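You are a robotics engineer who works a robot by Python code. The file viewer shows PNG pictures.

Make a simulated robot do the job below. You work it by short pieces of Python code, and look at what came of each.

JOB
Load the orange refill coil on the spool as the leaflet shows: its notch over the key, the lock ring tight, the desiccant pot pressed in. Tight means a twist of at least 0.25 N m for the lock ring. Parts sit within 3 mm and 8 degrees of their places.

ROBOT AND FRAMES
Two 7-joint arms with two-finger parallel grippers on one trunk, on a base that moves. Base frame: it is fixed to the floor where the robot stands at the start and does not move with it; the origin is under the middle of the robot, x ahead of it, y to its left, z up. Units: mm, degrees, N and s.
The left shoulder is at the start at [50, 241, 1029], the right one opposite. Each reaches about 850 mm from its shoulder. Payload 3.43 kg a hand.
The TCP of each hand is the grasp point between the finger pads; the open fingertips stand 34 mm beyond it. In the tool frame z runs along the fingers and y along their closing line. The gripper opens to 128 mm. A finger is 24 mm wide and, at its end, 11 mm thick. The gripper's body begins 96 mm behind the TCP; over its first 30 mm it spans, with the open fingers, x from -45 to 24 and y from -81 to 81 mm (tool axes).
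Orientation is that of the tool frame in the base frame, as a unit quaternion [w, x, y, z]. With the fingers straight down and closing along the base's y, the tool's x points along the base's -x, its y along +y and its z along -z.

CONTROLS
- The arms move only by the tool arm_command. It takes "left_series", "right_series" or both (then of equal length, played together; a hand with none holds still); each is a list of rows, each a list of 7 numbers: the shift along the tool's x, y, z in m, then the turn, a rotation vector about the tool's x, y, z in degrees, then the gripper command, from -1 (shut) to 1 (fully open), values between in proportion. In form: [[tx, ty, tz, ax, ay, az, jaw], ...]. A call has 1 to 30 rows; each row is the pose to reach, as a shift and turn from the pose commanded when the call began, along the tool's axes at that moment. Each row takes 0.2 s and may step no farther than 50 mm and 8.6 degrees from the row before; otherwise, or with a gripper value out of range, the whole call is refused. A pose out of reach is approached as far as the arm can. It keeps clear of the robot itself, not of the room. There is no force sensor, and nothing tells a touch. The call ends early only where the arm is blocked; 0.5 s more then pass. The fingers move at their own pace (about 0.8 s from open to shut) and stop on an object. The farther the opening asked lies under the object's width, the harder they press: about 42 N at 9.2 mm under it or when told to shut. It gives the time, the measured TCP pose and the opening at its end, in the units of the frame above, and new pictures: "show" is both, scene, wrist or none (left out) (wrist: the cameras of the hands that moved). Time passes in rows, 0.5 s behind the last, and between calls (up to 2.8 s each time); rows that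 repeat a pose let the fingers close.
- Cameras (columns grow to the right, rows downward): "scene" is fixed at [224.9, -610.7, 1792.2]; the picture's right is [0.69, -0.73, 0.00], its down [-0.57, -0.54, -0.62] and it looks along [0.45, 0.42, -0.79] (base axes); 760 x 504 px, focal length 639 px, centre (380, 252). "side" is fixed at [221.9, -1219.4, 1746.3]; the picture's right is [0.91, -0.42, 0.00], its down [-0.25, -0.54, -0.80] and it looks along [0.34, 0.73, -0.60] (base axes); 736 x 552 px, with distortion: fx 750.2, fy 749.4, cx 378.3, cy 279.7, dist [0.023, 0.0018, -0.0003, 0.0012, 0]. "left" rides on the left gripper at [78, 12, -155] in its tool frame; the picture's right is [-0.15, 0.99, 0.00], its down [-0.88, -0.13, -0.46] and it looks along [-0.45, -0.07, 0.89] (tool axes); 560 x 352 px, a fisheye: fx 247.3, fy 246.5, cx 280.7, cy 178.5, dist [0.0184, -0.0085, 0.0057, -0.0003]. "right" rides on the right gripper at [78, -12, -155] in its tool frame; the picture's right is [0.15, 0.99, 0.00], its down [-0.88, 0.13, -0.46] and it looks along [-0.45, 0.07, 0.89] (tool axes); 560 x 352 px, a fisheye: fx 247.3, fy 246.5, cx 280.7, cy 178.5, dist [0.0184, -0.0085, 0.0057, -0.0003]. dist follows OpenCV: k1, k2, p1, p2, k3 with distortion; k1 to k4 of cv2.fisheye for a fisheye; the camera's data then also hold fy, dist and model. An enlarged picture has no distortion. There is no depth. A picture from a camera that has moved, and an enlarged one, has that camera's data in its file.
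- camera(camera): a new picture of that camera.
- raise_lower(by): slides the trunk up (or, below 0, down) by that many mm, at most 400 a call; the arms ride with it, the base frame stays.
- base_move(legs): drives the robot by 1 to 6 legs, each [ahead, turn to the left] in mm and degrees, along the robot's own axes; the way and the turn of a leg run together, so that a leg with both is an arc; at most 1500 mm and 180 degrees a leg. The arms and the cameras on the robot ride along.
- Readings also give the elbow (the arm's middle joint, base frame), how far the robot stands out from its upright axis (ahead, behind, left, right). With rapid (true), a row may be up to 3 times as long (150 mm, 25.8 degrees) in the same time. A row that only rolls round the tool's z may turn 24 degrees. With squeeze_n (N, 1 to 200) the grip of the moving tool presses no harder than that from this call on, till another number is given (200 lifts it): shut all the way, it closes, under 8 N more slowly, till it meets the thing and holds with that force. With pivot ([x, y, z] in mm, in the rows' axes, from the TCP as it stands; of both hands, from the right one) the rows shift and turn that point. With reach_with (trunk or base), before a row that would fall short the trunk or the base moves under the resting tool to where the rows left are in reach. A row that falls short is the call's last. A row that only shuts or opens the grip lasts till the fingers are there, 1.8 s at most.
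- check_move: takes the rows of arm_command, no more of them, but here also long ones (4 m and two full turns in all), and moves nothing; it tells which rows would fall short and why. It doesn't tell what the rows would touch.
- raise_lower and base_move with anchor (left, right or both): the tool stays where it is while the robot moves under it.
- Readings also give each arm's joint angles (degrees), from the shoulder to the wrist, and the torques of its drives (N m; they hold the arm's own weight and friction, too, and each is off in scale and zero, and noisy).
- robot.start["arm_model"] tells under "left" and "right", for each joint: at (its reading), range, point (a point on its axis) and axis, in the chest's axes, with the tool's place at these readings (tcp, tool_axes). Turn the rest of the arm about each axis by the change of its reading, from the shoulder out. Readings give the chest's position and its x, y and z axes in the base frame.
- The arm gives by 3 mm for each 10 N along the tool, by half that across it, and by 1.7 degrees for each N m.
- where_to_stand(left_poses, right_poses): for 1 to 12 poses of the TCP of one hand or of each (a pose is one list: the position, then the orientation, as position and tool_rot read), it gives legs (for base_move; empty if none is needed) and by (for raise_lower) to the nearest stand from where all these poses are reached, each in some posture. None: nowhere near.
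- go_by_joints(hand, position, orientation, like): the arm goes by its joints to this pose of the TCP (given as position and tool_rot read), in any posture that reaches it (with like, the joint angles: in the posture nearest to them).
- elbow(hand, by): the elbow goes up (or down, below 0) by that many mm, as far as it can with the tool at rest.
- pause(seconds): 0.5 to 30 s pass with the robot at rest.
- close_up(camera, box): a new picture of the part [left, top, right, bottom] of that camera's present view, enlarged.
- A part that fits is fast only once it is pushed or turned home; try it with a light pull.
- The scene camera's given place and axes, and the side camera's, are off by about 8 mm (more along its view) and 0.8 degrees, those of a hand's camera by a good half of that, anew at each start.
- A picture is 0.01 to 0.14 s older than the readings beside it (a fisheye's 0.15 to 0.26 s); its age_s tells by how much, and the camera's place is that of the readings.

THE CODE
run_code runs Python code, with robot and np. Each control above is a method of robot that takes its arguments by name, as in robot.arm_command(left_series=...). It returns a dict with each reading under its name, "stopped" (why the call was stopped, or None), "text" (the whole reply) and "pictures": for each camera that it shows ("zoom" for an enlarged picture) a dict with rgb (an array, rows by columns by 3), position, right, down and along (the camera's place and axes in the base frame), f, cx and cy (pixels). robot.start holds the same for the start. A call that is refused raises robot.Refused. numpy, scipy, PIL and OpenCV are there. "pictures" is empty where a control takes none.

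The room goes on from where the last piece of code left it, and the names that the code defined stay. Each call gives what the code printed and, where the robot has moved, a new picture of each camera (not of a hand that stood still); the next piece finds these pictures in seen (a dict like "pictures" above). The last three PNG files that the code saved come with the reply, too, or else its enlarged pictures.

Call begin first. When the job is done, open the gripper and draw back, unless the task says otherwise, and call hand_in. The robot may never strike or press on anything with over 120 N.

Request:
begin()

```text
The code runs in /workdir/runs/start0.
time_s: 0.0
left_position: [405.3, 170.8, 1141.6]
left_tool_rot: [0.0, -0.001, 1.0, 0.0]
left_grip_width: 127.9
left_joint angles: [138.9, 29.6, -97.4, 77.0, 129.4, -115.2, 53.7]
left_joint torques: [9.57, -0.33, 3.17, -4.75, 0.25, -0.03, 0.07]
left_elbow: [236.4, 374.9, 1237.8]
right_position: [349.9, -128.6, 1086.8]
right_tool_rot: [0.001, 0.0, 1.0, 0.001]
right_grip_width: 128.0
right_joint angles: [123.6, 31.3, -75.7, 96.7, -54.3, 115.2, -102.5]
right_joint torques: [10.28, -0.77, 3.92, -2.37, 0.01, 0.11, -0.05]
right_elbow: [274.6, -384.4, 1184.8]
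trunk travel left (down, up): [-200.0, 201.0]
robot x, y, heading: [0.9, 2.3, 0.0]
stands out: [453.0, 280.0, 444.0, 452.0]
chest position: [0.4, 0.1, 1029.4]
chest axes: [[1.0, 0.0, 0.0], [0.0, 1.0, 0.0], [0.0, 0.0, 1.0]]
at 0 s; pictures: scene, right, left, side
```

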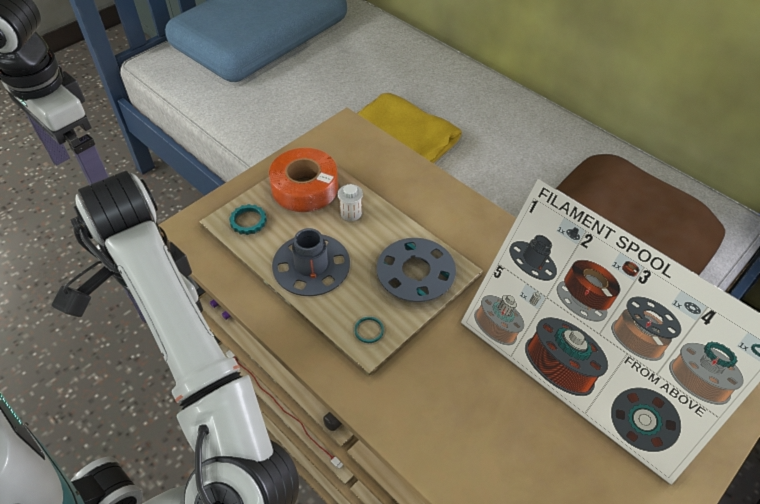

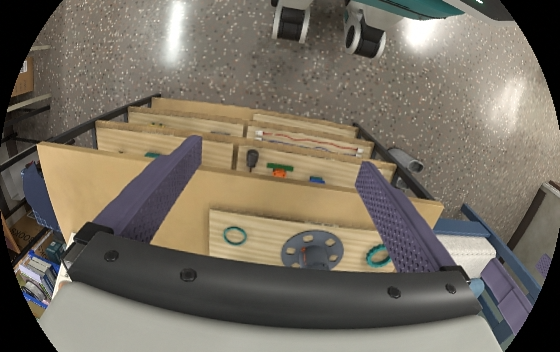

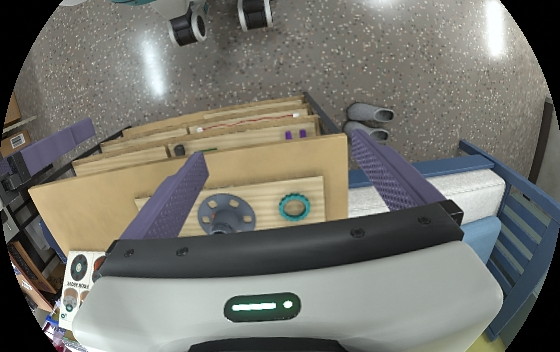

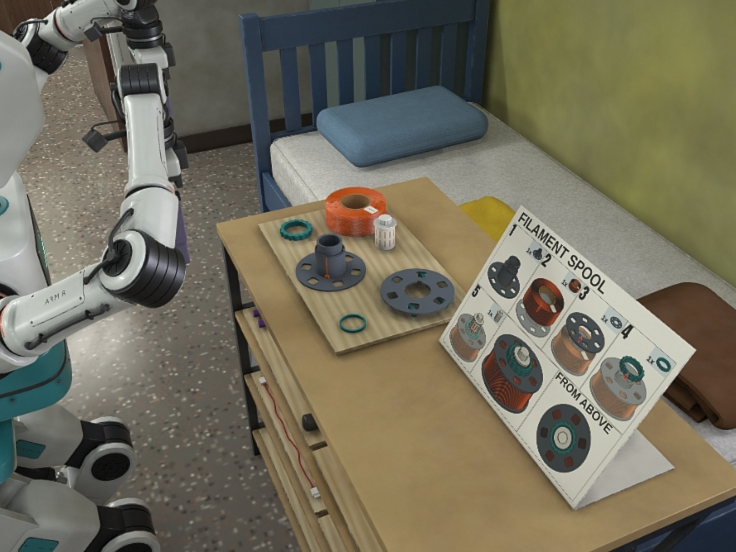

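```python
from PIL import Image
def save(p,name):
    Image.fromarray(p['rgb']).save(name)
r=robot.close_up(camera='scene',box=[455,170,760,490]); save(r['pictures']['zoom'],'a.png'); print(r['text'])
r=robot.close_up(camera='side',box=[430,195,705,515]); save(r['pictures']['zoom'],'b.png')
r=robot.close_up(camera='scene',box=[190,130,490,380]); save(r['pictures']['zoom'],'c.png')
print(robot.start.keys()); print(robot.start['arm_model'])
for k,v in robot.start['pictures'].items(): print(k,{a:b for a,b in v.items() if a!='rgb'})
```

```text
1.57 times; it has an f, cx and cy of its own
dict_keys(['stopped', 'text', 'time_s', 'left_position', 'left_tool_rot', 'left_grip_width', 'left_joint angles', 'left_joint torques', 'left_elbow', 'right_position', 'right_tool_rot', 'right_grip_width', 'right_joint angles', 'right_joint torques', 'right_elbow', 'trunk travel left (down, up)', 'robot x, y, heading', 'stands out', 'chest position', 'chest axes', 'pictures', 'arm_model'])
{'left': {'at': [138.94, 29.6, -97.37, 76.95, 129.42, -115.17, 53.69], 'range': [[-66.0, 170.0], [-23.0, 147.0], [-147.0, 147.0], [2.0, 144.0], [-164.0, 164.0], [-115.0, 115.0], [-172.0, 172.0]], 'point': [[50.0, 176.7, 0.0], [50.0, 241.1, 0.0], [103.1, 287.1, 61.0], [235.4, 377.0, 208.9], [296.2, 320.6, 261.3], [405.7, 172.0, 348.1], [405.7, 172.0, 293.1]], 'axis': [[0.0, -1.0, 0.0], [-0.754, 0.0, 0.6569], [-0.5712, -0.494, -0.6556], [0.7061, 0.1115, -0.6993], [-0.5367, 0.7285, -0.4257], [-0.8052, -0.593, 0.0003], [0.0, 0.0006, 1.0]], 'slides': [False, False, False, False, False, False, False], 'tcp': [405.7, 171.9, 112.1], 'tool_axes': [[-1.0, -0.001, 0.0], [-0.001, 1.0, -0.0006], [0.0, -0.0006, -1.0]]}, 'right': {'at': [123.65, 31.25, -75.68, 96.75, -54.32, 115.16, -102.48], 'range': [[-66.0, 170.0],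 [-23.0, 147.0], [-147.0, 147.0], [2.0, 144.0], [-164.0, 164.0], [-115.0, 115.0], [-172.0, 172.0]], 'point': [[50.0, -176.8, 0.0], [50.0, -241.2, 0.0], [116.2, -289.4, 44.1], [276.2, -385.4, 156.5], [309.8, -308.9, 207.9], [349.8, -128.7, 294.7], [349.8, -128.7, 239.7]], 'axis': [[0.0, -1.0, 0.0], [0.5541, 0.0, -0.8324], [0.7117, -0.5188, 0.4737], [-0.6437, -0.2114, 0.7355], [0.1958, 0.8836, 0.4254], [-0.9764, 0.2161, 0.0007], [-0.0006, 0.0004, -1.0]], 'slides': [False, False, False, False, False, False, False], 'tcp': [349.7, -128.6, 58.7], 'tool_axes': [[-1.0, 0.0, 0.0006], [0.0, 1.0, 0.0004], [-0.0006, 0.0004, -1.0]]}}
scene {'position': array([ 224.9, -610.7, 1792.2]), 'right': array([ 0.6862, -0.7274,  0.    ]), 'down': array([-0.5727, -0.5403, -0.6165]), 'along': array([ 0.4484,  0.4231, -0.7874]), 'f': 638.8, 'cx': 380.0, 'cy': 252.0, 'age_s': 0.053}
right {'position': array([ 272.5, -139.2, 1242.4]), 'right': array([-1.471e-01,  9.891e-01,  7.000e-04]), 'down': array([0.8805, 0.1306, 0.4558]), 'along': array([ 0.4507,  0.0677, -0.8901]), 'f': 247.3, 'cx': 280.7, 'cy': 178.5, 'fy': 246.5, 'dist': array([ 0.0184, -0.0085,  0.0057, -0.0003]), 'model': 'fisheye', 'age_s': 0.223}
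left {'position': array([ 327.8,  184.8, 1294.6]), 'right': array([ 0.1448,  0.9895, -0.0019]), 'down': array([ 0.8809, -0.1281,  0.4557]), 'along': array([ 0.4506, -0.0677, -0.8902]), 'f': 247.3, 'cx': 280.7, 'cy': 178.5, 'fy': 246.5, 'dist': array([ 0.0184, -0.0085,  0.0057, -0.0003]), 'model': 'fisheye', 'age_s': 0.201}
side {'position': array([  221.9, -1219.4,  1746.3]), 'right': array([ 0.9071, -0.421 ,  0.    ]), 'down': array([-0.2505, -0.5399, -0.8036]), 'along': array([ 0.3383,  0.7289, -0.5952]), 'f': 750.2, 'cx': 378.3, 'cy': 279.7, 'fy': 749.4, 'dist': array([ 0.023 ,  0.0018, -0.0003,  0.0012,  0.    ]), 'model': 'radial', 'age_s': 0.097}
at 0 s; pictures: a.png, b.png, c.png
```

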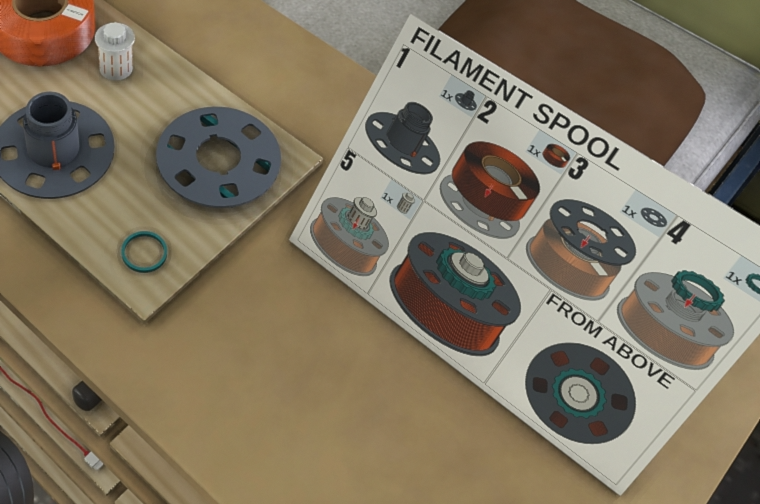

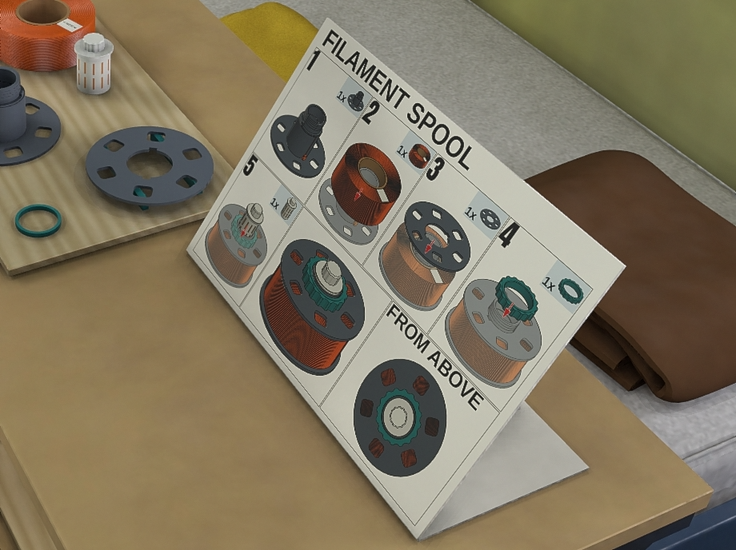

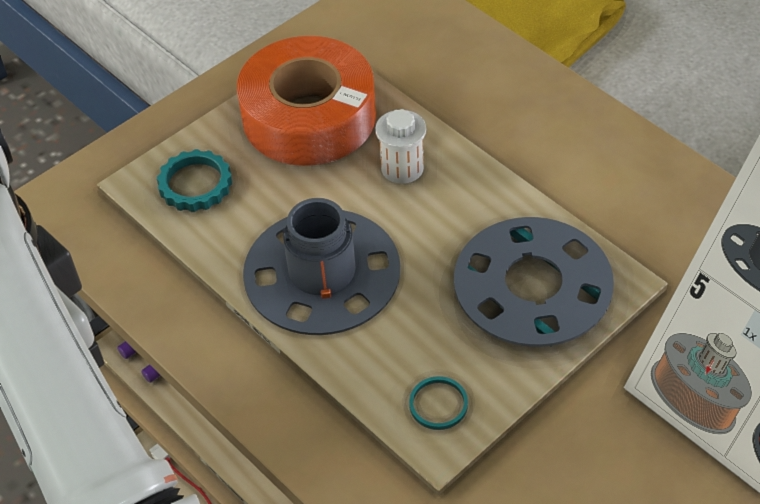

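```python
def zoom(cam,box,name=None):
    r=robot.close_up(camera=cam,box=box); p=r['pictures']['zoom']
    if name: save(p,name)
    return p
zoom('scene',[495,205,645,325],'a.png')
zoom('scene',[600,275,760,410],'b.png')
zoom('scene',[465,275,625,400],'c.png')
```

```text
at 0 s; pictures: a.png, b.png, c.png
```

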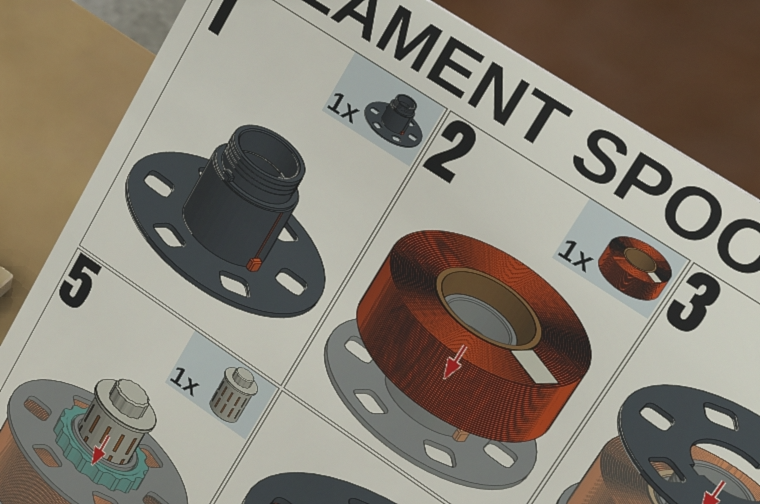

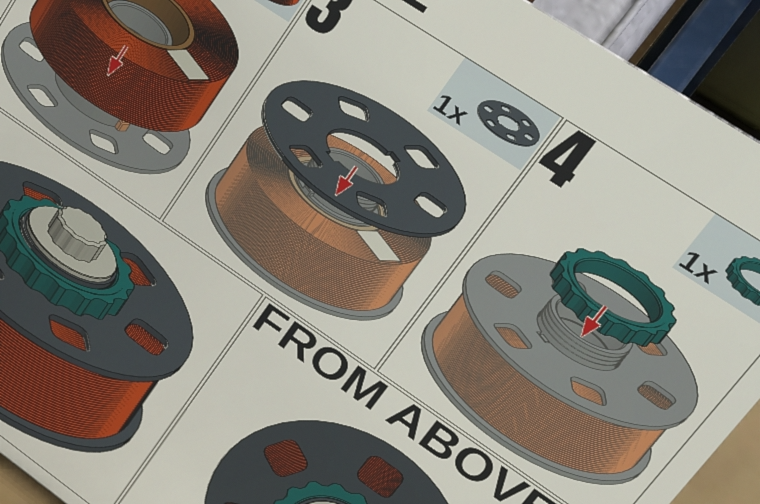

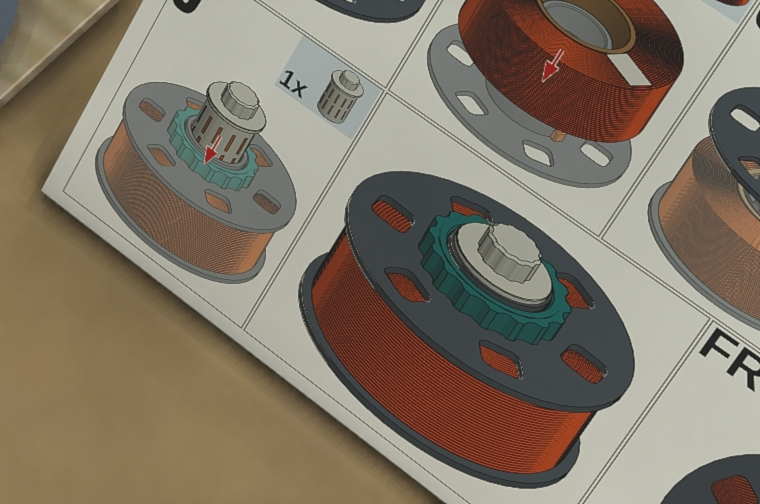

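```python
zoom('scene',[250,215,376,300],'a.png')
zoom('scene',[255,140,381,225],'b.png')
zoom('scene',[355,227,481,312],'c.png')
```

```text
at 0 s; pictures: a.png, b.png, c.png
```

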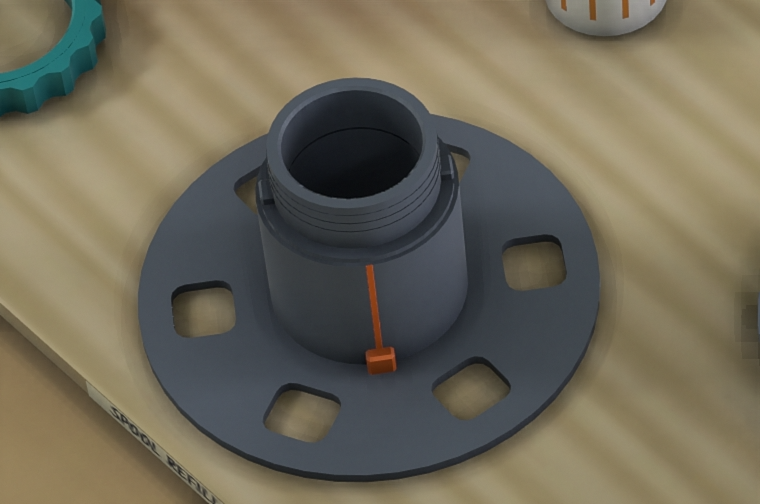

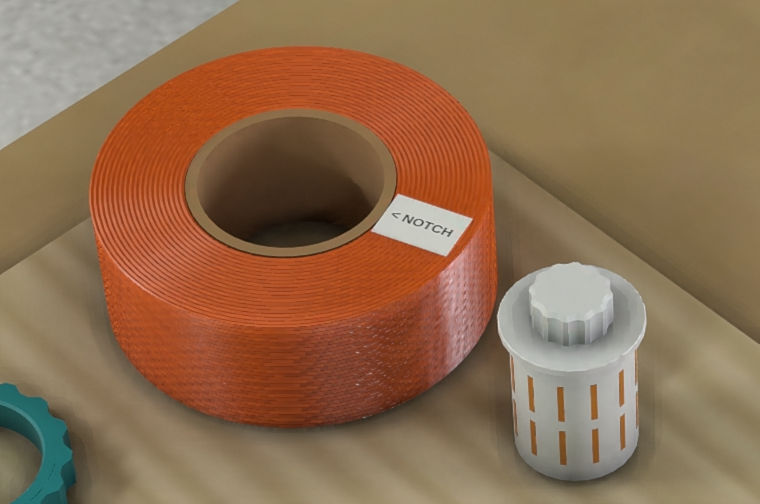

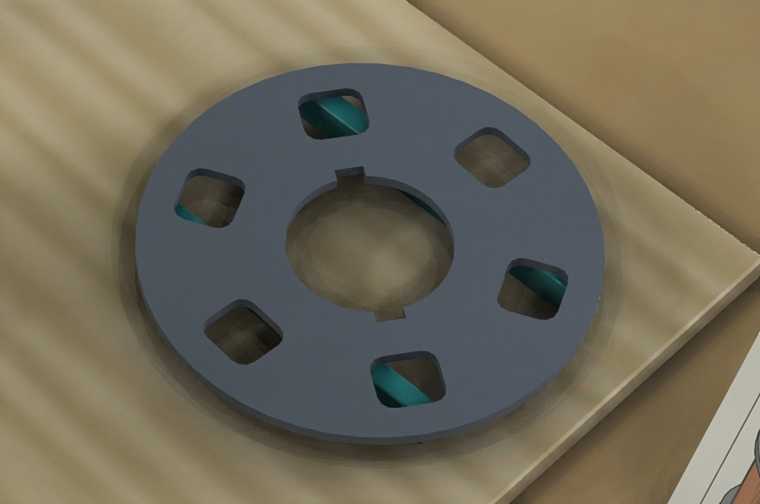

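```python
zoom('side',[270,210,393,302],'a.png')
zoom('side',[305,170,428,262],'b.png')
zoom('side',[335,250,468,350],'c.png')
```

```text
at 0 s; pictures: a.png, b.png, c.png
```

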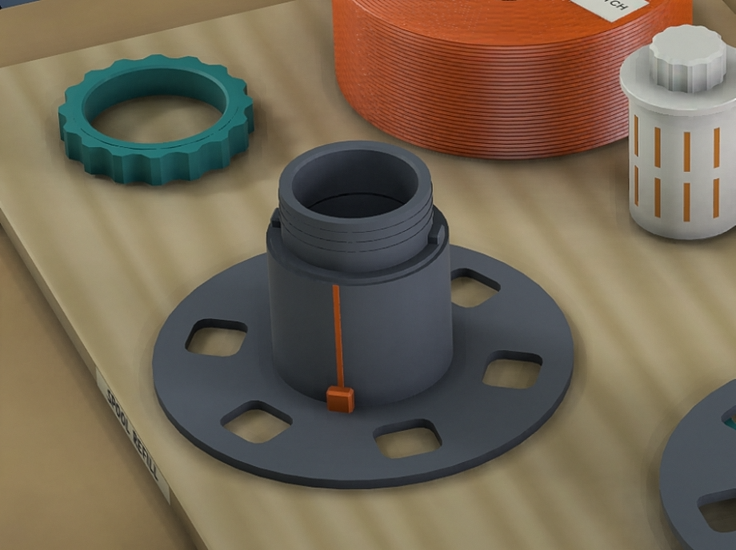

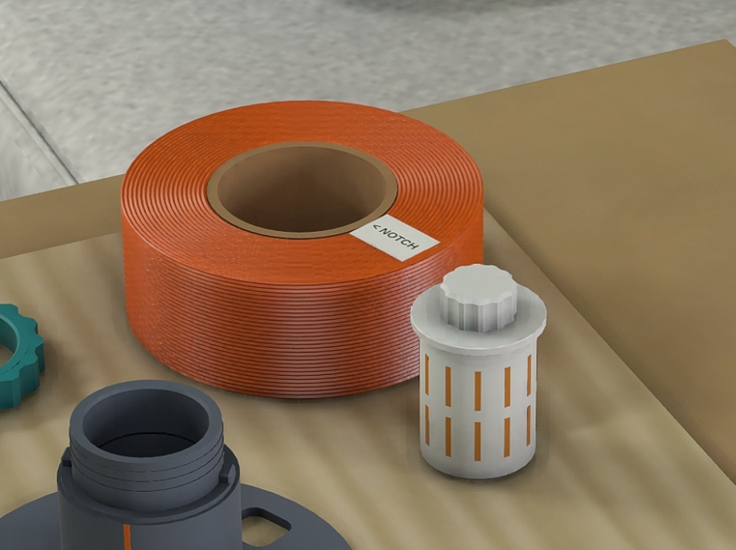

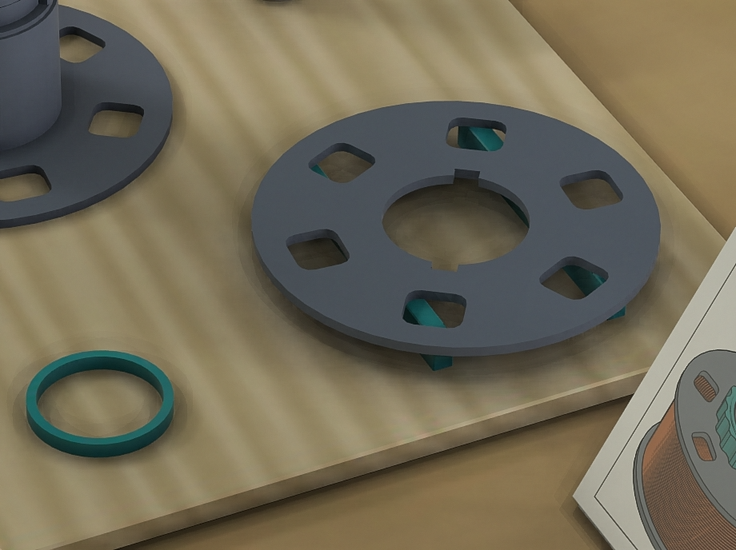

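```python
import cv2
from scipy.spatial.transform import Rotation as Rot
from scipy.optimize import least_squares
np.set_printoptions(precision=2,suppress=True,linewidth=150)
def camR(p):
    return np.array([p['right'],p['down'],p['along']],float)
def ray(p,u,v):
    fy=p.get('fy',p['f']); K=np.array([[p['f'],0,p['cx']],[0,fy,p['cy']],[0,0,1.]])
    m=p.get('model')
    pt=np.array([[[u,v]]],float)
    if m=='fisheye': x,y=cv2.fisheye.undistortPoints(pt,K,np.array(p['dist'],float))[0,0]
    elif m=='radial': x,y=cv2.undistortPoints(pt,K,np.array(p['dist'],float))[0,0]
    else: x,y=(u-p['cx'])/p['f'],(v-p['cy'])/fy
    d=camR(p).T@np.array([x,y,1.]); return np.array(p['position'],float),d/np.linalg.norm(d)
def proj(p,X):
    X=np.atleast_2d(np.array(X,float)); c=(X-np.array(p['position']))@camR(p).T
    fy=p.get('fy',p['f']); m=p.get('model')
    x=c[:,0]/c[:,2]; y=c[:,1]/c[:,2]
    if m=='fisheye':
        r=np.hypot(c[:,0],c[:,1]); th=np.arctan2(r,c[:,2]); k=p['dist']
        td=th*(1+k[0]*th**2+k[1]*th**4+k[2]*th**6+k[3]*th**8)
        x=td*c[:,0]/np.maximum(r,1e-9); y=td*c[:,1]/np.maximum(r,1e-9)
    elif m=='radial':
        k1,k2,p1,p2,k3=p['dist']; r2=x*x+y*y; s=1+k1*r2+k2*r2**2+k3*r2**3
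        x,y=x*s+2*p1*x*y+p2*(r2+2*x*x), y*s+p1*(r2+2*y*y)+2*p2*x*y
    return np.c_[p['f']*x+p['cx'],fy*y+p['cy']]
def onz(p,u,v,z):
    o,d=ray(p,u,v); return o+d*(z-o[2])/d[2]
def tri(*obs):
    A=np.zeros((3,3));b=np.zeros(3);rs=[]
    for p,u,v in obs:
        o,d=ray(p,u,v); M=np.eye(3)-np.outer(d,d); A+=M;b+=M@o; rs.append((o,M))
    X=np.linalg.solve(A,b); return X,[round(float(np.linalg.norm(M@(X-o))),1) for o,M in rs]
S1=zoom('scene',[250,215,376,300]);S2=zoom('scene',[255,140,381,225]);S3=zoom('scene',[355,227,481,312])
D1=zoom('side',[270,210,393,302]);D2=zoom('side',[305,170,428,262]);D3=zoom('side',[335,250,468,350])
print({k:v for k,v in S1.items() if k!='rgb'},S1['rgb'].shape)
print({k:v for k,v in D1.items() if k!='rgb'},D1['rgb'].shape)
print('hubtop',tri((S1,352,143),(D1,355,184)))
print('key',tri((S1,380,353),(D1,341,391)))
print('flange',tri((S1,369,293),(D1,363,357)))
print('coil',tri((S2,291,182),(D2,302,189)))
print('label',tri((S2,423,224),(D2,395,238)))
print('pot',tri((S2,571,291),(D2,478,285)))
print('topfl',tri((S3,370,244),(D3,456,220)))
S0=robot.start['pictures']['scene'];D0=robot.start['pictures']['side']
print('ring',tri((S0,248,217),(D1,156,103)))
print('thin',tri((S0,369.5,328),(D3,100,397)))
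print('board corner',tri((S0,371,371),(D0,337,351)))
```

```text
{'position': array([ 224.9, -610.7, 1792.2]), 'right': array([ 0.69, -0.73,  0.  ]), 'down': array([-0.57, -0.54, -0.62]), 'along': array([ 0.45,  0.42, -0.79]), 'f': 3787.5, 'cx': 777.3, 'cy': 219.4, 'age_s': 0.053} (504, 760, 3)
{'position': array([  221.9, -1219.4,  1746.3]), 'right': array([ 0.91, -0.42,  0.  ]), 'down': array([-0.25, -0.54, -0.8 ]), 'along': array([ 0.34,  0.73, -0.6 ]), 'f': 4486.0, 'cx': 647.8, 'cy': 417.0, 'age_s': 0.097} (550, 736, 3)
hubtop (array([669.85, -13.15, 894.68]), [1.3, 1.3])
key (array([651.07, -38.56, 829.05]), [2.0, 2.0])
flange (array([668.34, -14.45, 822.27]), [2.4, 2.4])
coil (array([794.57, 140.4 , 874.08]), [1.4, 1.4])
label (array([811.86,  93.15, 873.91]), [1.5, 1.5])
pot (array([811.43,  20.51, 894.05]), [1.8, 1.8])
topfl (array([ 790.95, -172.55,  837.59]), [3.3, 3.3])
ring (array([655.23, 156.1 , 834.08]), [0.6, 0.6])
thin (array([ 642.49, -192.91,  822.84]), [1.9, 1.9])
board corner (array([ 585.58, -251.18,  817.67]), [1.9, 1.9])
at 0 s; pictures: 017_zoom.png, 018_zoom.png, 019_zoom.png
```

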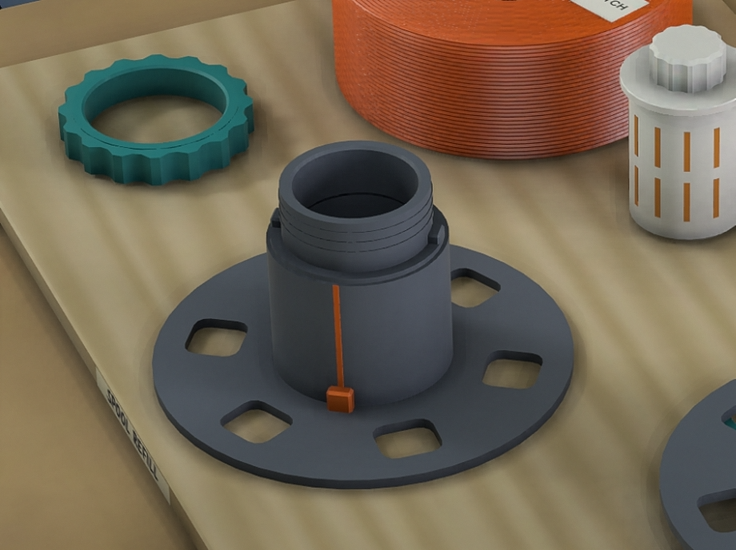

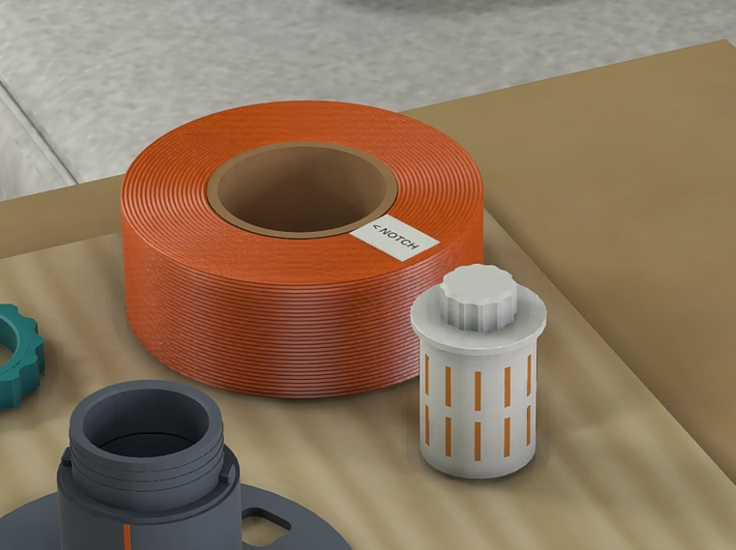

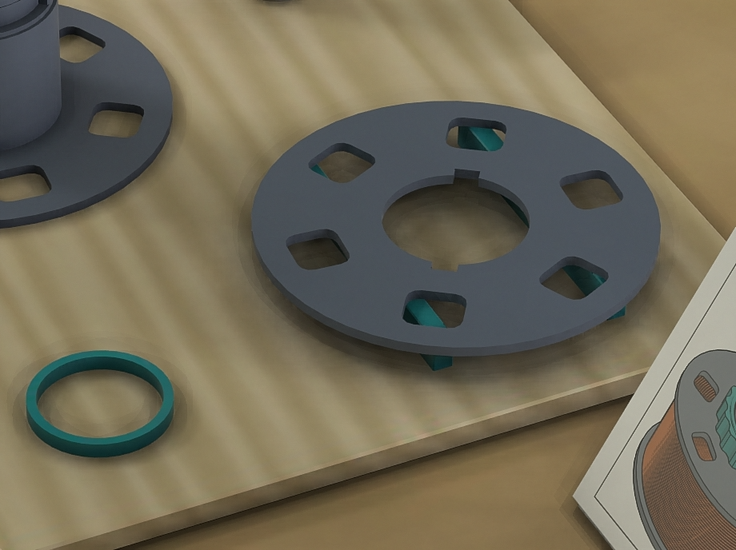

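```python
L0=robot.start['pictures']['left'];R0=robot.start['pictures']['right']
print('table corner',tri((S0,160,224),(D0,217,223)), tri((S0,160,224),(D0,217,223),(L0,347,135),(R0,443,202)))
print('far corner',tri((S0,347,108),(D0,428,178)))
print('edge near', onz(D0,372,550,805), onz(S0,430,502,805), onz(R0,38,143,805))
print('wheels',onz(L0,190,45,60),onz(L0,255,30,60),onz(R0,290,42,60),onz(R0,368,57,60))
print('shelf knob',tri((S0,332,420),(D0,309,421)),'purple',tri((S0,226,316),(D0,261,324)))
print('leaflet',tri((S0,461,322),(D0,439,340)),tri((S0,540,180),(D0,520,205)),tri((S0,672,483),(D0,575,509)))
a=robot.close_up(camera='side',box=[0,300,336,552]);save(a['pictures']['zoom'],'a.png')
a=robot.close_up(camera='scene',box=[0,90,150,210]);save(a['pictures']['zoom'],'b.png')
a=robot.close_up(camera='left',box=[0,80,150,210]);save(a['pictures']['zoom'],'c.png')
```

```text
table corner (array([515.58, 277.15, 820.21]), [11.9, 11.9]) (array([511.69, 304.09, 796.58]), [23.5, 3.4, 14.3, 8.0])
far corner (array([1055.93,  279.28,  803.23]), [3.3, 3.3])
edge near [ 477.86 -646.42  805.  ] [ 491.67 -462.22  805.  ] [ 483.38 -763.59  805.  ]
wheels [ 154.29 -244.21   60.  ] [152.91  85.3   60.  ] [ 174.7 -110.2   60. ] [168.3 264.6  60. ]
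shelf knob (array([ 541.24, -183.66,  584.63]), [3.1, 3.1]) purple (array([550.41, 169.34, 575.75]), [2.3, 2.3])
leaflet (array([ 771.34, -298.93,  812.25]), [4.1, 4.1]) (array([ 910.53, -309.74, 1077.91]), [3.1, 3.1]) (array([ 771.67, -713.33,  808.76]), [5.8, 5.8])
at 0 s; pictures: a.png, b.png, c.png
```

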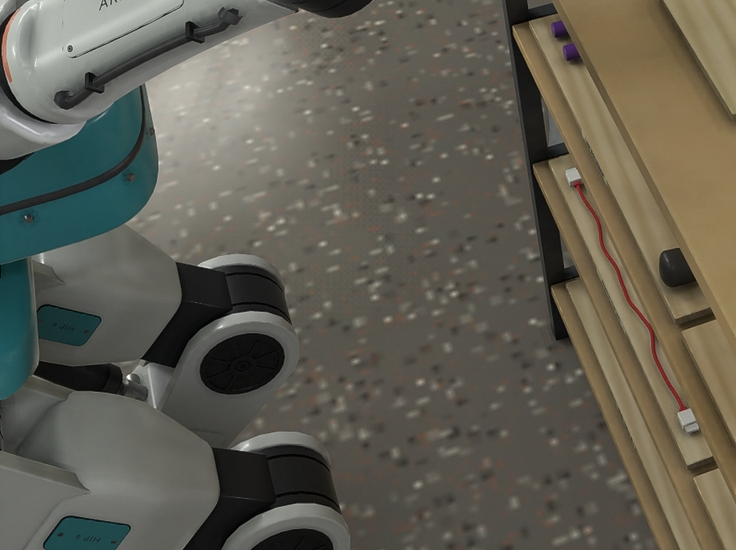

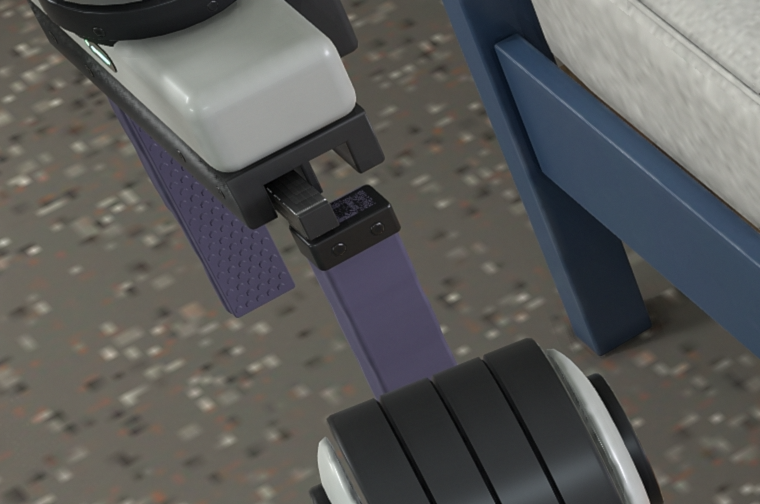

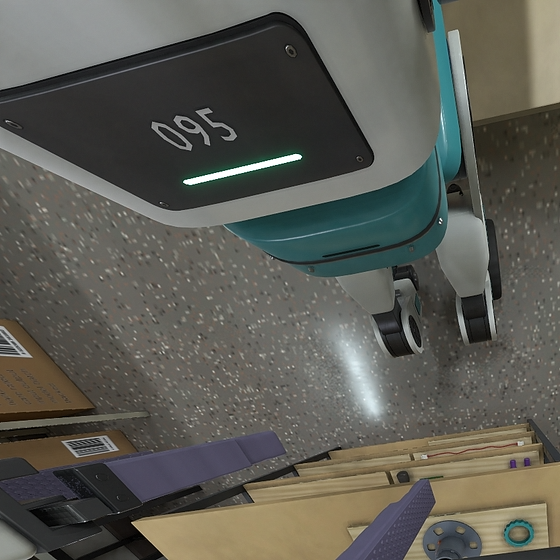

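```python
print('Rknee',tri((L0,187,45),(R0,290,42)),'Lknee',tri((L0,255,30),(R0,367,57)))
print('Lknee',tri((L0,255,30),(R0,367,57),(D0,136,462)))
def Rdown(yaw):
    # fingers straight down; yaw 0: tool x along -x, closing along y
    return Rot.from_euler('z',yaw,degrees=True)*Rot.from_quat([0,1,0,0])
def q4(R):
    x,y,z,w=R.as_quat(); return [float(w),float(x),float(y),float(z)]
def P(pos,R): return [float(a) for a in pos]+q4(R)
r=robot.where_to_stand(left_poses=[P([795,200,880],Rdown(0)),P([795,200,980],Rdown(0)),P([670,-13,980],Rdown(0)),P([811,20,900],Rdown(0))],
  right_poses=[P([790,-220,860],Rdown(0)),P([790,-220,980],Rdown(0)),P([670,-13,980],Rdown(0)),P([795,70,890],Rdown(0))])
print(r['text'])
```

```text
Rknee (array([ 206.48, -119.68,  449.24]), [0.4, 0.4]) Lknee (array([208.7 , 119.11, 475.1 ]), [3.0, 3.0])
Lknee (array([193.25, 128.47, 325.94]), [21.8, 39.3, 21.5])
legs: None
by: None
at 0 s; pictures: scene, side
```

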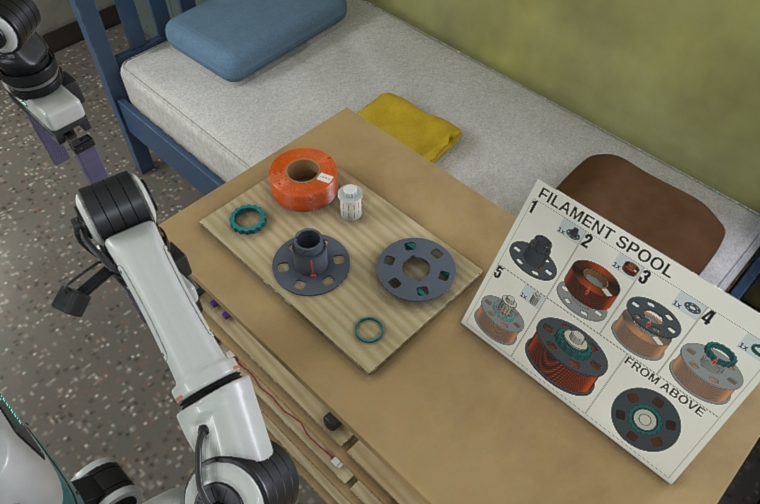

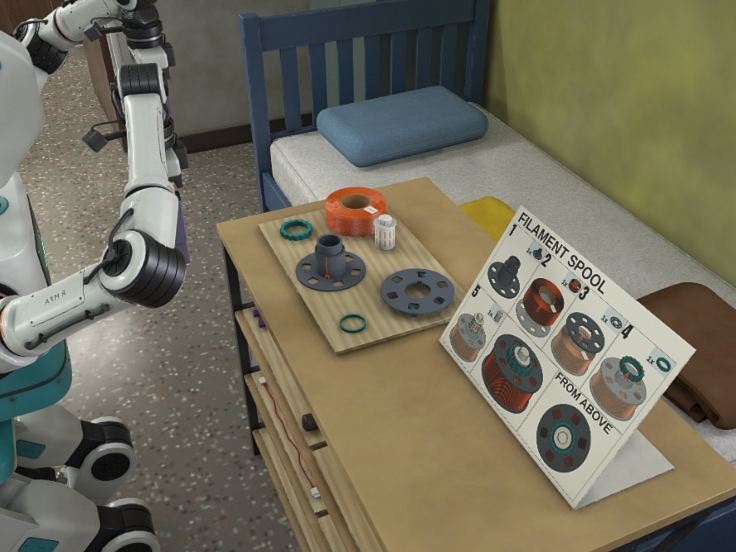

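```python
AM=robot.start['arm_model']
def fk(h,q,full=False):
    m=AM[h]; R=np.eye(3); t=np.zeros(3); pts=[];axs=[]
    for i in range(7):
        a=np.array(m['axis'][i]);a=a/np.linalg.norm(a); p=np.array(m['point'][i])
        pts.append(R@p+t); axs.append(R@a)
        Ri=Rot.from_rotvec(a*np.radians(q[i]-m['at'][i])).as_matrix()
        t=R@(p-Ri@p)+t; R=R@Ri
    T=Rot.from_matrix(np.array(m['tool_axes']).T).as_matrix()
    if full: return R@np.array(m['tcp'])+t,R@T,np.array(pts),np.array(axs)
    return R@np.array(m['tcp'])+t,R@T
def ik(h,pos,R,chest,q0=None,n=8,seed=0,margin=2):
    m=AM[h]; lo=np.array(m['range'])[:,0]+margin; hi=np.array(m['range'])[:,1]-margin
    rng=np.random.default_rng(seed); out=[]
    Rm=R.as_matrix(); tgt=np.array(pos)-np.array(chest)
    for k in range(n):
        q=np.clip(q0,lo,hi).astype(float) if (k==0 and q0 is not None) else rng.uniform(lo,hi)
        for it in range(80):
            p,Rr,pts,axs=fk(h,q,True)
            e=np.r_[tgt-p,300*Rot.from_matrix(Rm@Rr.T).as_rotvec()]
            if np.linalg.norm(e)<0.3: break
            J=np.r_[np.cross(axs,p-pts).T,300*axs.T]
            act=np.ones(7,bool)
            for _ in range(3):
                Ja=J*act
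                dq=Ja.T@np.linalg.solve(Ja@Ja.T+100*np.eye(6),e)
                bad=((q<=lo+1e-6)&(dq<0))|((q>=hi-1e-6)&(dq>0))
                if not bad.any(): break
                act&=~bad
            dq=np.degrees(dq); s=np.abs(dq).max()
            if s>20: dq*=20/s
            q=np.clip(q+dq,lo,hi)
        out.append((float(np.linalg.norm(e)),q))
    out.sort(key=lambda a:a[0]); return out
for h in ['left','right']:
    print(h,fk(h,[0,0,0,0,0,0,0],True)[2],fk(h,[0]*7))
for dz in [0,100,200]:
  for h,pos in [('left',[795,200,880]),('left',[795,200,980]),('left',[670,-13,980]),('left',[811,20,900]),('right',[790,-220,860]),('right',[670,-13,980]),('right',[795,70,890])]:
    o=ik(h,pos,Rdown(0),[240,0,1029+dz],AM[h]['at'],n=3)
    print(dz,h,pos,round(o[0][0],1),o[0][1].round())
```

```text
left [[  50.    176.7     0.  ]
 [  50.    241.1     0.  ]
 [  50.03  241.15  -93.04]
 [  70.03  241.13 -309.97]
 [  49.97  241.13 -406.  ]
 [  49.92  241.13 -609.98]
 [  49.9   241.15 -664.98]] (array([  49.9 ,  241.13, -845.98]), array([[-1.,  0.,  0.],
       [ 0.,  1., -0.],
       [-0., -0., -1.]]))
right [[  50.   -176.8     0.  ]
 [  50.   -241.2     0.  ]
 [  50.03 -241.14  -93.01]
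 [  69.97 -241.12 -309.92]
 [  49.97 -241.13 -405.96]
 [  49.93 -241.09 -609.94]
 [  49.94 -241.05 -664.94]] (array([  49.94, -241.03, -845.94]), array([[-1.,  0., -0.],
       [ 0.,  1., -0.],
       [ 0., -0., -1.]]))
0 left [795, 200, 880] 0.0 [ 111.   30. -109.   73.  110.  -88.   40.]
0 left [795, 200, 980] 0.1 [ 118.   26. -105.   63.  114.  -99.   36.]
0 left [670, -13, 980] 0.3 [ 125.    7. -102.   80.  126.  -90.   69.]
0 left [811, 20, 900] 0.2 [ 109.   -1. -108.   47.  116.  -91.   45.]
0 right [790, -220, 860] 0.0 [  96.   35.  -88.   76.  -86.   97. -138.]
0 right [670, -13, 980] 0.0 [ 113.   13.  -85.   84.  -69.  101. -106.]
0 right [795, 70, 890] 0.0 [ 101.  -17.  -92.   29.  -80.   97. -134.]
100 left [795, 200, 880] 0.1 [ 102.   30. -113.   76.  105.  -77.   42.]
100 left [795, 200, 980] 0.0 [ 111.   30. -109.   73.  110.  -88.   40.]
100 left [670, -13, 980] 0.0 [ 118.    8. -108.   88.  118.  -78.   73.]
100 left [811, 20, 900] 0.0 [ 101.    1. -111.   52.  112.  -80.   47.]
100 right [790, -220, 860] 0.1 [  88.   35.  -92.   77.  -91.   86. -138.]
100 right [670, -13, 980] 0.2 [ 104.   15.  -91.   92.  -76.   92. -103.]
100 right [795, 70, 890] 0.0 [  92.  -14.  -96.   35.  -84.   88. -130.]
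200 left [795, 200, 880] 0.1 [  92.   27. -116.   71.  100.  -67.   41.]
200 left [795, 200, 980] 0.1 [ 102.   30. -113.   76.  105.  -77.   42.]
200 left [670, -13, 980] 0.0 [ 108.    6. -114.   91.  109.  -69.   77.]
200 left [811, 20, 900] 0.0 [  90.   -1. -115.   48.  107.  -72.   47.]
200 right [790, -220, 860] 0.1 [  79.   33.  -96.   72.  -95.   75. -140.]
200 right [670, -13, 980] 0.0 [  94.   15.  -98.   95.  -86.   83. -101.]
200 right [795, 70, 890] 0.0 [  81.  -18.  -99.   27.  -88.   79. -134.]
at 0 s; pictures: none, as the robot has not moved
```

```python
r=robot.raise_lower(by=110); print(r['text'])
```

```text
time_s: 1.9
left_position: [405.8, 172.2, 1249.5]
left_tool_rot: [0.0, -0.001, 1.0, 0.0]
left_grip_width: 127.9
left_joint angles: [138.9, 29.6, -97.5, 77.0, 129.4, -115.1, 53.7]
left_joint torques: [10.06, -0.68, 3.69, -5.35, 0.28, -0.11, -0.02]
left_elbow: [234.7, 375.1, 1345.8]
right_position: [350.5, -129.0, 1196.5]
right_tool_rot: [0.0, 0.0, 1.0, 0.001]
right_grip_width: 128.0
right_joint angles: [123.4, 31.3, -75.6, 96.8, -54.4, 115.2, -102.4]
right_joint torques: [10.92, -1.44, 4.56, -2.41, 0.05, 0.19, -0.08]
right_elbow: [280.2, -384.3, 1293.4]
trunk travel left (down, up): [-310.0, 91.0]
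robot x, y, heading: [0.9, 2.3, 0.0]
stands out: [454.0, 280.0, 444.0, 452.0]
chest position: [0.0, -0.1, 1138.8]
chest axes: [[1.0, 0.0, -0.0002], [0.0, 1.0, 0.0], [0.0002, 0.0, 1.0]]
at 2 s; pictures: scene, right, left, side
```

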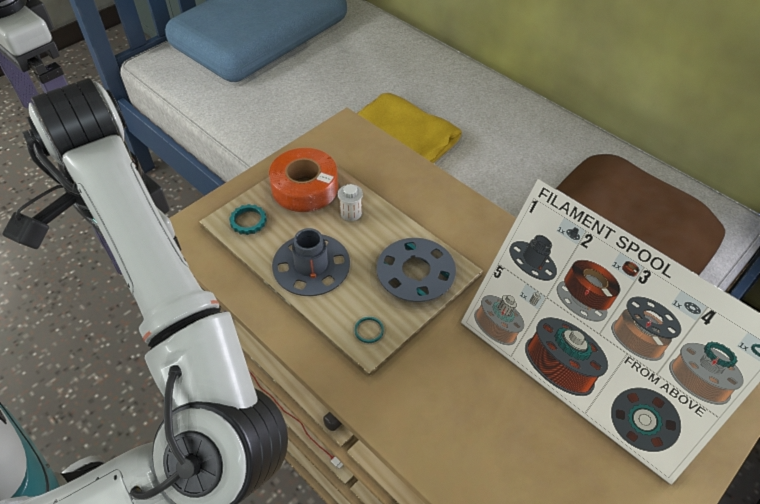

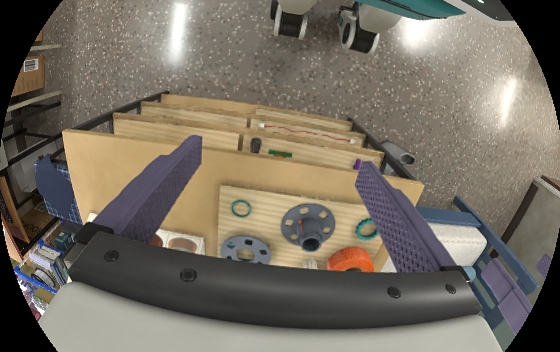

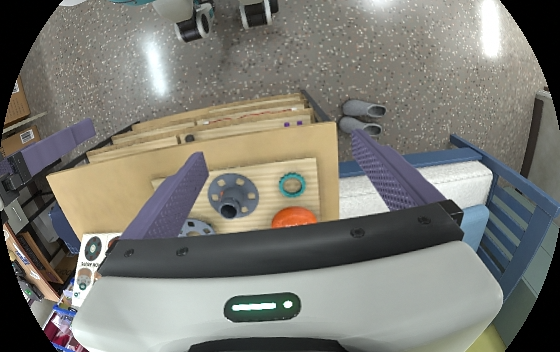

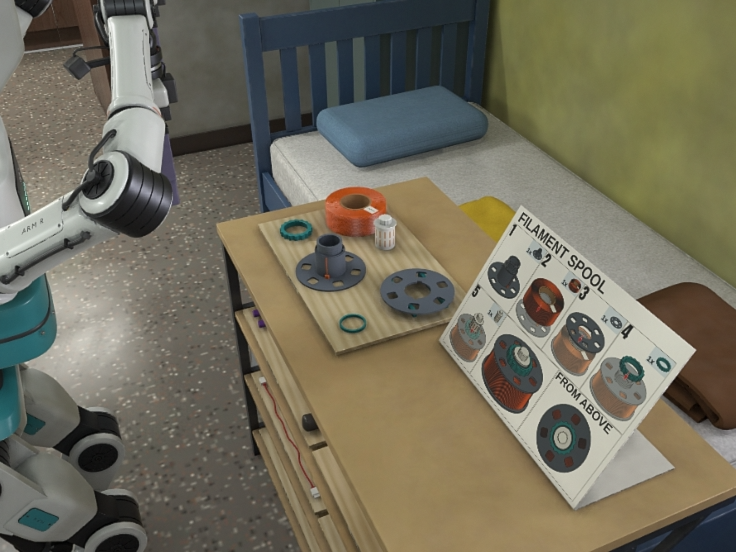

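```python
L1=seen['left'];R1=seen['right']
print('Rknee',tri((L1,190,42),(R1,290,38)),'Lknee',tri((L1,256,27),(R1,362,53)))
print('shelf low corner',tri((D0,252,430),(L1,303,92)),tri((D0,244,374),(L1,310,101)),tri((D0,235,312),(L1,319,112)))
print('table corner',tri((D0,217,223),(L1,336,122),(R1,424,183)))
print('table corner2',tri((L1,47,174),(R1,62,130)))
zoom('right',[230,0,430,130],'a.png');zoom('side',[0,300,336,552],'b.png')
```

```text
Rknee (array([ 191.32, -122.53,  513.09]), [1.3, 1.3]) Lknee (array([192.76, 118.98, 521.95]), [0.7, 0.7])
shelf low corner (array([508.35, 274.63, 112.13]), [6.2, 6.2]) (array([517.27, 285.6 , 323.22]), [0.1, 0.1]) (array([521.46, 293.32, 534.75]), [2.7, 2.7])
table corner (array([503.34, 301.28, 801.89]), [5.4, 8.1, 3.4])
table corner2 (array([ 501.24, -836.65,  748.64]), [2.8, 2.8])
at 2 s; pictures: a.png, b.png
```

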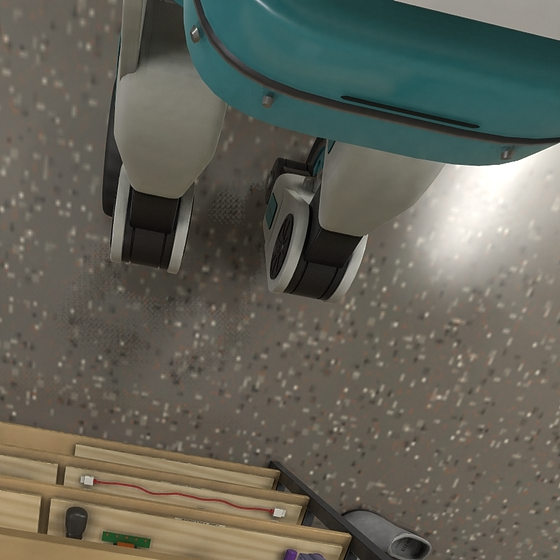

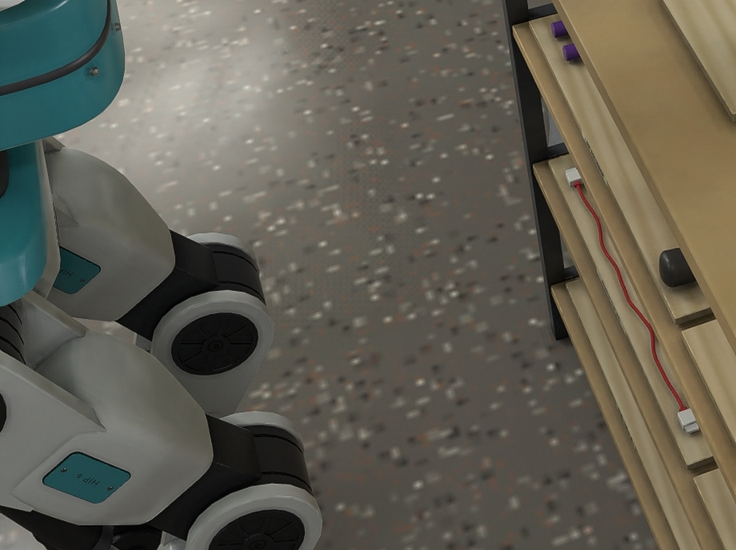

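```python
r=robot.base_move(legs=[[250,0]]); print(r['text']); ST=r
```

```text
time_s: 8.1
left_position: [631.0, 170.6, 1252.0]
left_tool_rot: [0.0, 0.001, 1.0, -0.001]
left_grip_width: 127.9
left_joint angles: [139.0, 29.6, -97.5, 77.0, 129.5, -115.1, 53.7]
left_joint torques: [9.76, -0.48, 3.19, -4.79, 0.3, -0.03, 0.06]
left_elbow: [461.3, 377.1, 1346.6]
right_position: [573.4, -129.4, 1195.4]
right_tool_rot: [0.0, 0.002, 1.0, 0.0]
right_grip_width: 128.0
right_joint angles: [123.5, 31.3, -75.5, 96.8, -54.4, 115.2, -102.4]
right_joint torques: [10.56, -1.02, 4.08, -2.59, -0.01, 0.1, 0.0]
right_elbow: [498.3, -387.4, 1296.5]
trunk travel left (down, up): [-310.0, 91.0]
robot x, y, heading: [225.1, -0.3, -0.2]
stands out: [453.0, 280.0, 444.0, 452.0]
chest position: [223.9, 0.3, 1138.7]
chest axes: [[1.0, -0.0026, 0.0], [0.0026, 1.0, 0.0], [0.0, 0.0, 1.0]]
stopped in leg 1: the robot was blocked (the scanner: something stands in the base's way); the commanded pose is now the measured one
at 8 s; pictures: scene, right, left, side
```

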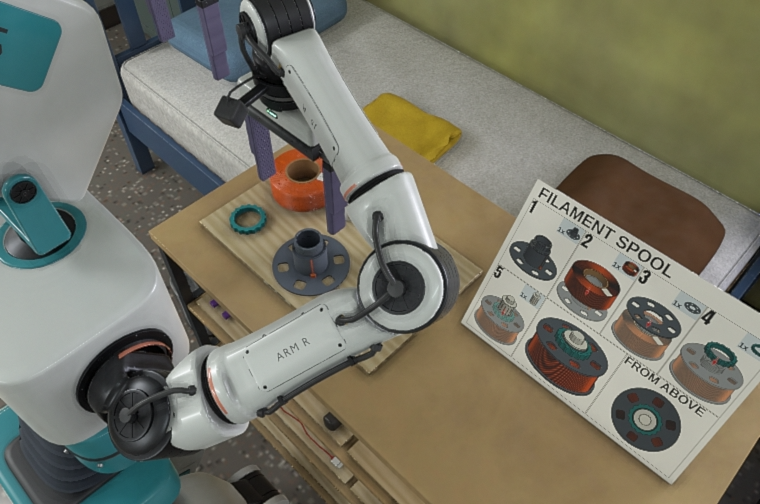

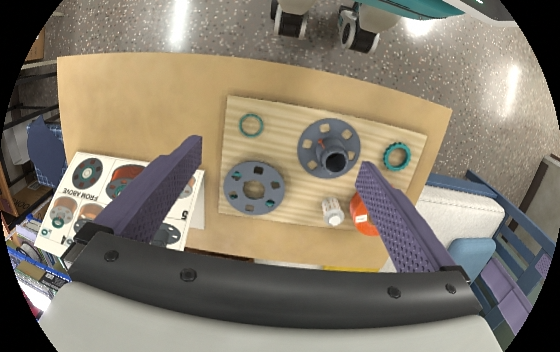

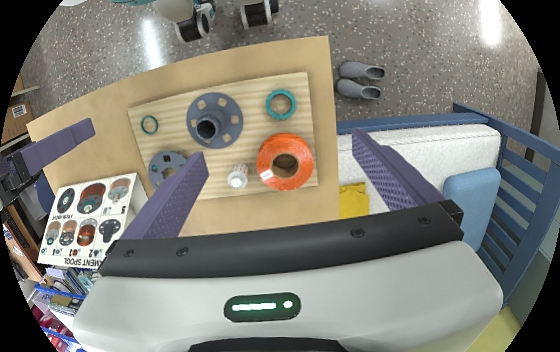

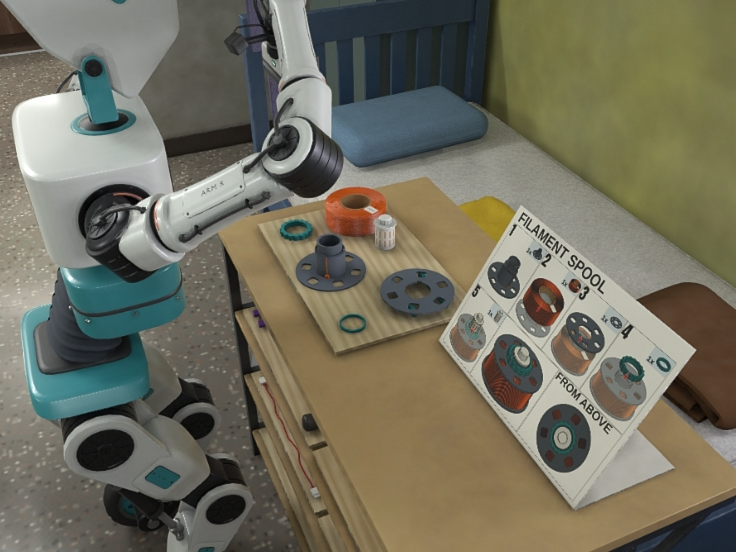

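```python
from scipy.spatial.transform import Slerp
def rq(q): return Rot.from_quat([q[1],q[2],q[3],q[0]])
def meas(h,r=None):
    r=r or ST; return np.array(r[h+'_position'],float),rq(r[h+'_tool_rot'])
CMD={h:list(meas(h)) for h in ['left','right']}; JAW={'left':1.0,'right':1.0}
def jaw(w): return float(np.clip(w/64-1,-1,1))
def yawof(R):
    y=R.apply([0,1,0]); return float(np.degrees(np.arctan2(-y[0],y[1])))
def sync(h=None):
    for k in ([h] if h else ['left','right']): CMD[k]=list(meas(k))
def stat(hs=('left','right')):
    for h in hs:
        p,R=meas(h); d=p-CMD[h][0]; dr=np.degrees((R*CMD[h][1].inv()).as_rotvec())
        print(h,p,'yaw %.1f'%yawof(R),'z',R.apply([0,0,1]).round(3),'err',d,dr,'w',ST[h+'_grip_width'],'q',np.round(ST[h+'_joint angles']).astype(int),'tq',ST[h+'_joint torques'])
def mkrows(h,poses):
    p0,R0=CMD[h]; rows=[]
    for p,R,j in poses:
        t=R0.inv().apply(np.array(p)-p0)/1000; a=np.degrees((R0.inv()*R).as_rotvec())
        rows.append([float(x) for x in [*t,*a,j]])
    return rows
def play(paths,quiet=False,**kw):
    global ST
    n=len(next(iter(paths.values())))
    for s in range(0,n,30):
        args={h+'_series':mkrows(h,ps[s:s+30]) for h,ps in paths.items()}
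        r=robot.arm_command(**args,**kw); ST=r
        for h,ps in paths.items():
            p,R,j=ps[s:s+30][-1]; CMD[h]=[np.array(p,float),R]; JAW[h]=j
        extra=[l for l in r['text'].split('\n') if not any(l.startswith(k) for k in ['time_s','left_','right_','trunk','robot x','stands','chest'])]
        if r['stopped'] or extra:
            print('STOP',r['stopped'],extra)
            if r['stopped']:
                for h in paths: sync(h)
                stat(list(paths)); return False
    if not quiet: stat(list(paths))
    return True
def interp(a,b,n):
    sl=Slerp([0,1],Rot.concatenate([a[1],b[1]]))
    return [(a[0]+(np.array(b[0])-a[0])*k/n,sl(k/n)) for k in range(1,n+1)]
def nsteps(a,b,v,w):
    return max(1,int(np.ceil(max(np.linalg.norm(np.array(b[0])-a[0])/v,np.degrees((a[1].inv()*b[1]).magnitude())/w))))
def go(goals,v=25,w=6,hold=1,**kw):
    # goals: hand -> (pos,R[,jaw])
    n=max(nsteps(CMD[h],g,v,w) for h,g in goals.items())
    paths={}
    for h,g in goals.items():
        j=g[2] if len(g)>2 else JAW[h]
        ps=[(p,R,j) for p,R in interp(CMD[h],g,n)]; paths[h]=ps+[ps[-1]]*hold
    return play(paths,**kw)
def mv(h,pos=None,R=None,j=None,d=None,**kw):
    pos=CMD[h][0] if pos is None else np.array(pos,float)
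    if d is not None: pos=pos+np.array(d,float)
    if R is None: R=CMD[h][1]
    elif not isinstance(R,Rot): R=Rdown(R)
    return go({h:(pos,R,JAW[h] if j is None else j)},**kw)
def chk(h,pos,R):
    if not isinstance(R,Rot): R=Rdown(R)
    r=robot.check_move(**{h+'_series':mkrows(h,[(pos,R,JAW[h])])}); print(h,pos,r['text'])
chk('left',[740,120,1040],0); chk('right',[700,-170,1040],0)
go({'left':([720,130,1060],Rdown(0)),'right':([690,-170,1060],Rdown(0))})
```

```text
left [740, 120, 1040] every row is in reach
right [700, -170, 1040] every row is in reach
STOP None ["left joints allow a turn about the tool's z of: [230.0, -140.0]", "right joints allow a turn about the tool's z of: [310.0, -50.0]"]
left [ 719.9  130.5 1057.7] yaw -0.1 z [-0. -0. -1.] err [-0.1  0.5 -2.3] [-0.11  0.   -0.11] w 127.9 q [ 121   26 -108   83  118  -90   53] tq [13.18, 1.54, 4.58, -3.85, 0.14, 0.08, 0.09]
right [ 690.  -170.6 1062. ] yaw -0.1 z [-0.  0. -1.] err [ 0.  -0.6  2. ] [ 0.    0.11 -0.11] w 128.0 q [ 115   36  -96   92  -69   98 -124] tq [13.1, -0.84, 5.41, -1.4, -0.11, 0.0, 0.04]
at 10 s; pictures: scene, right, left, side
```

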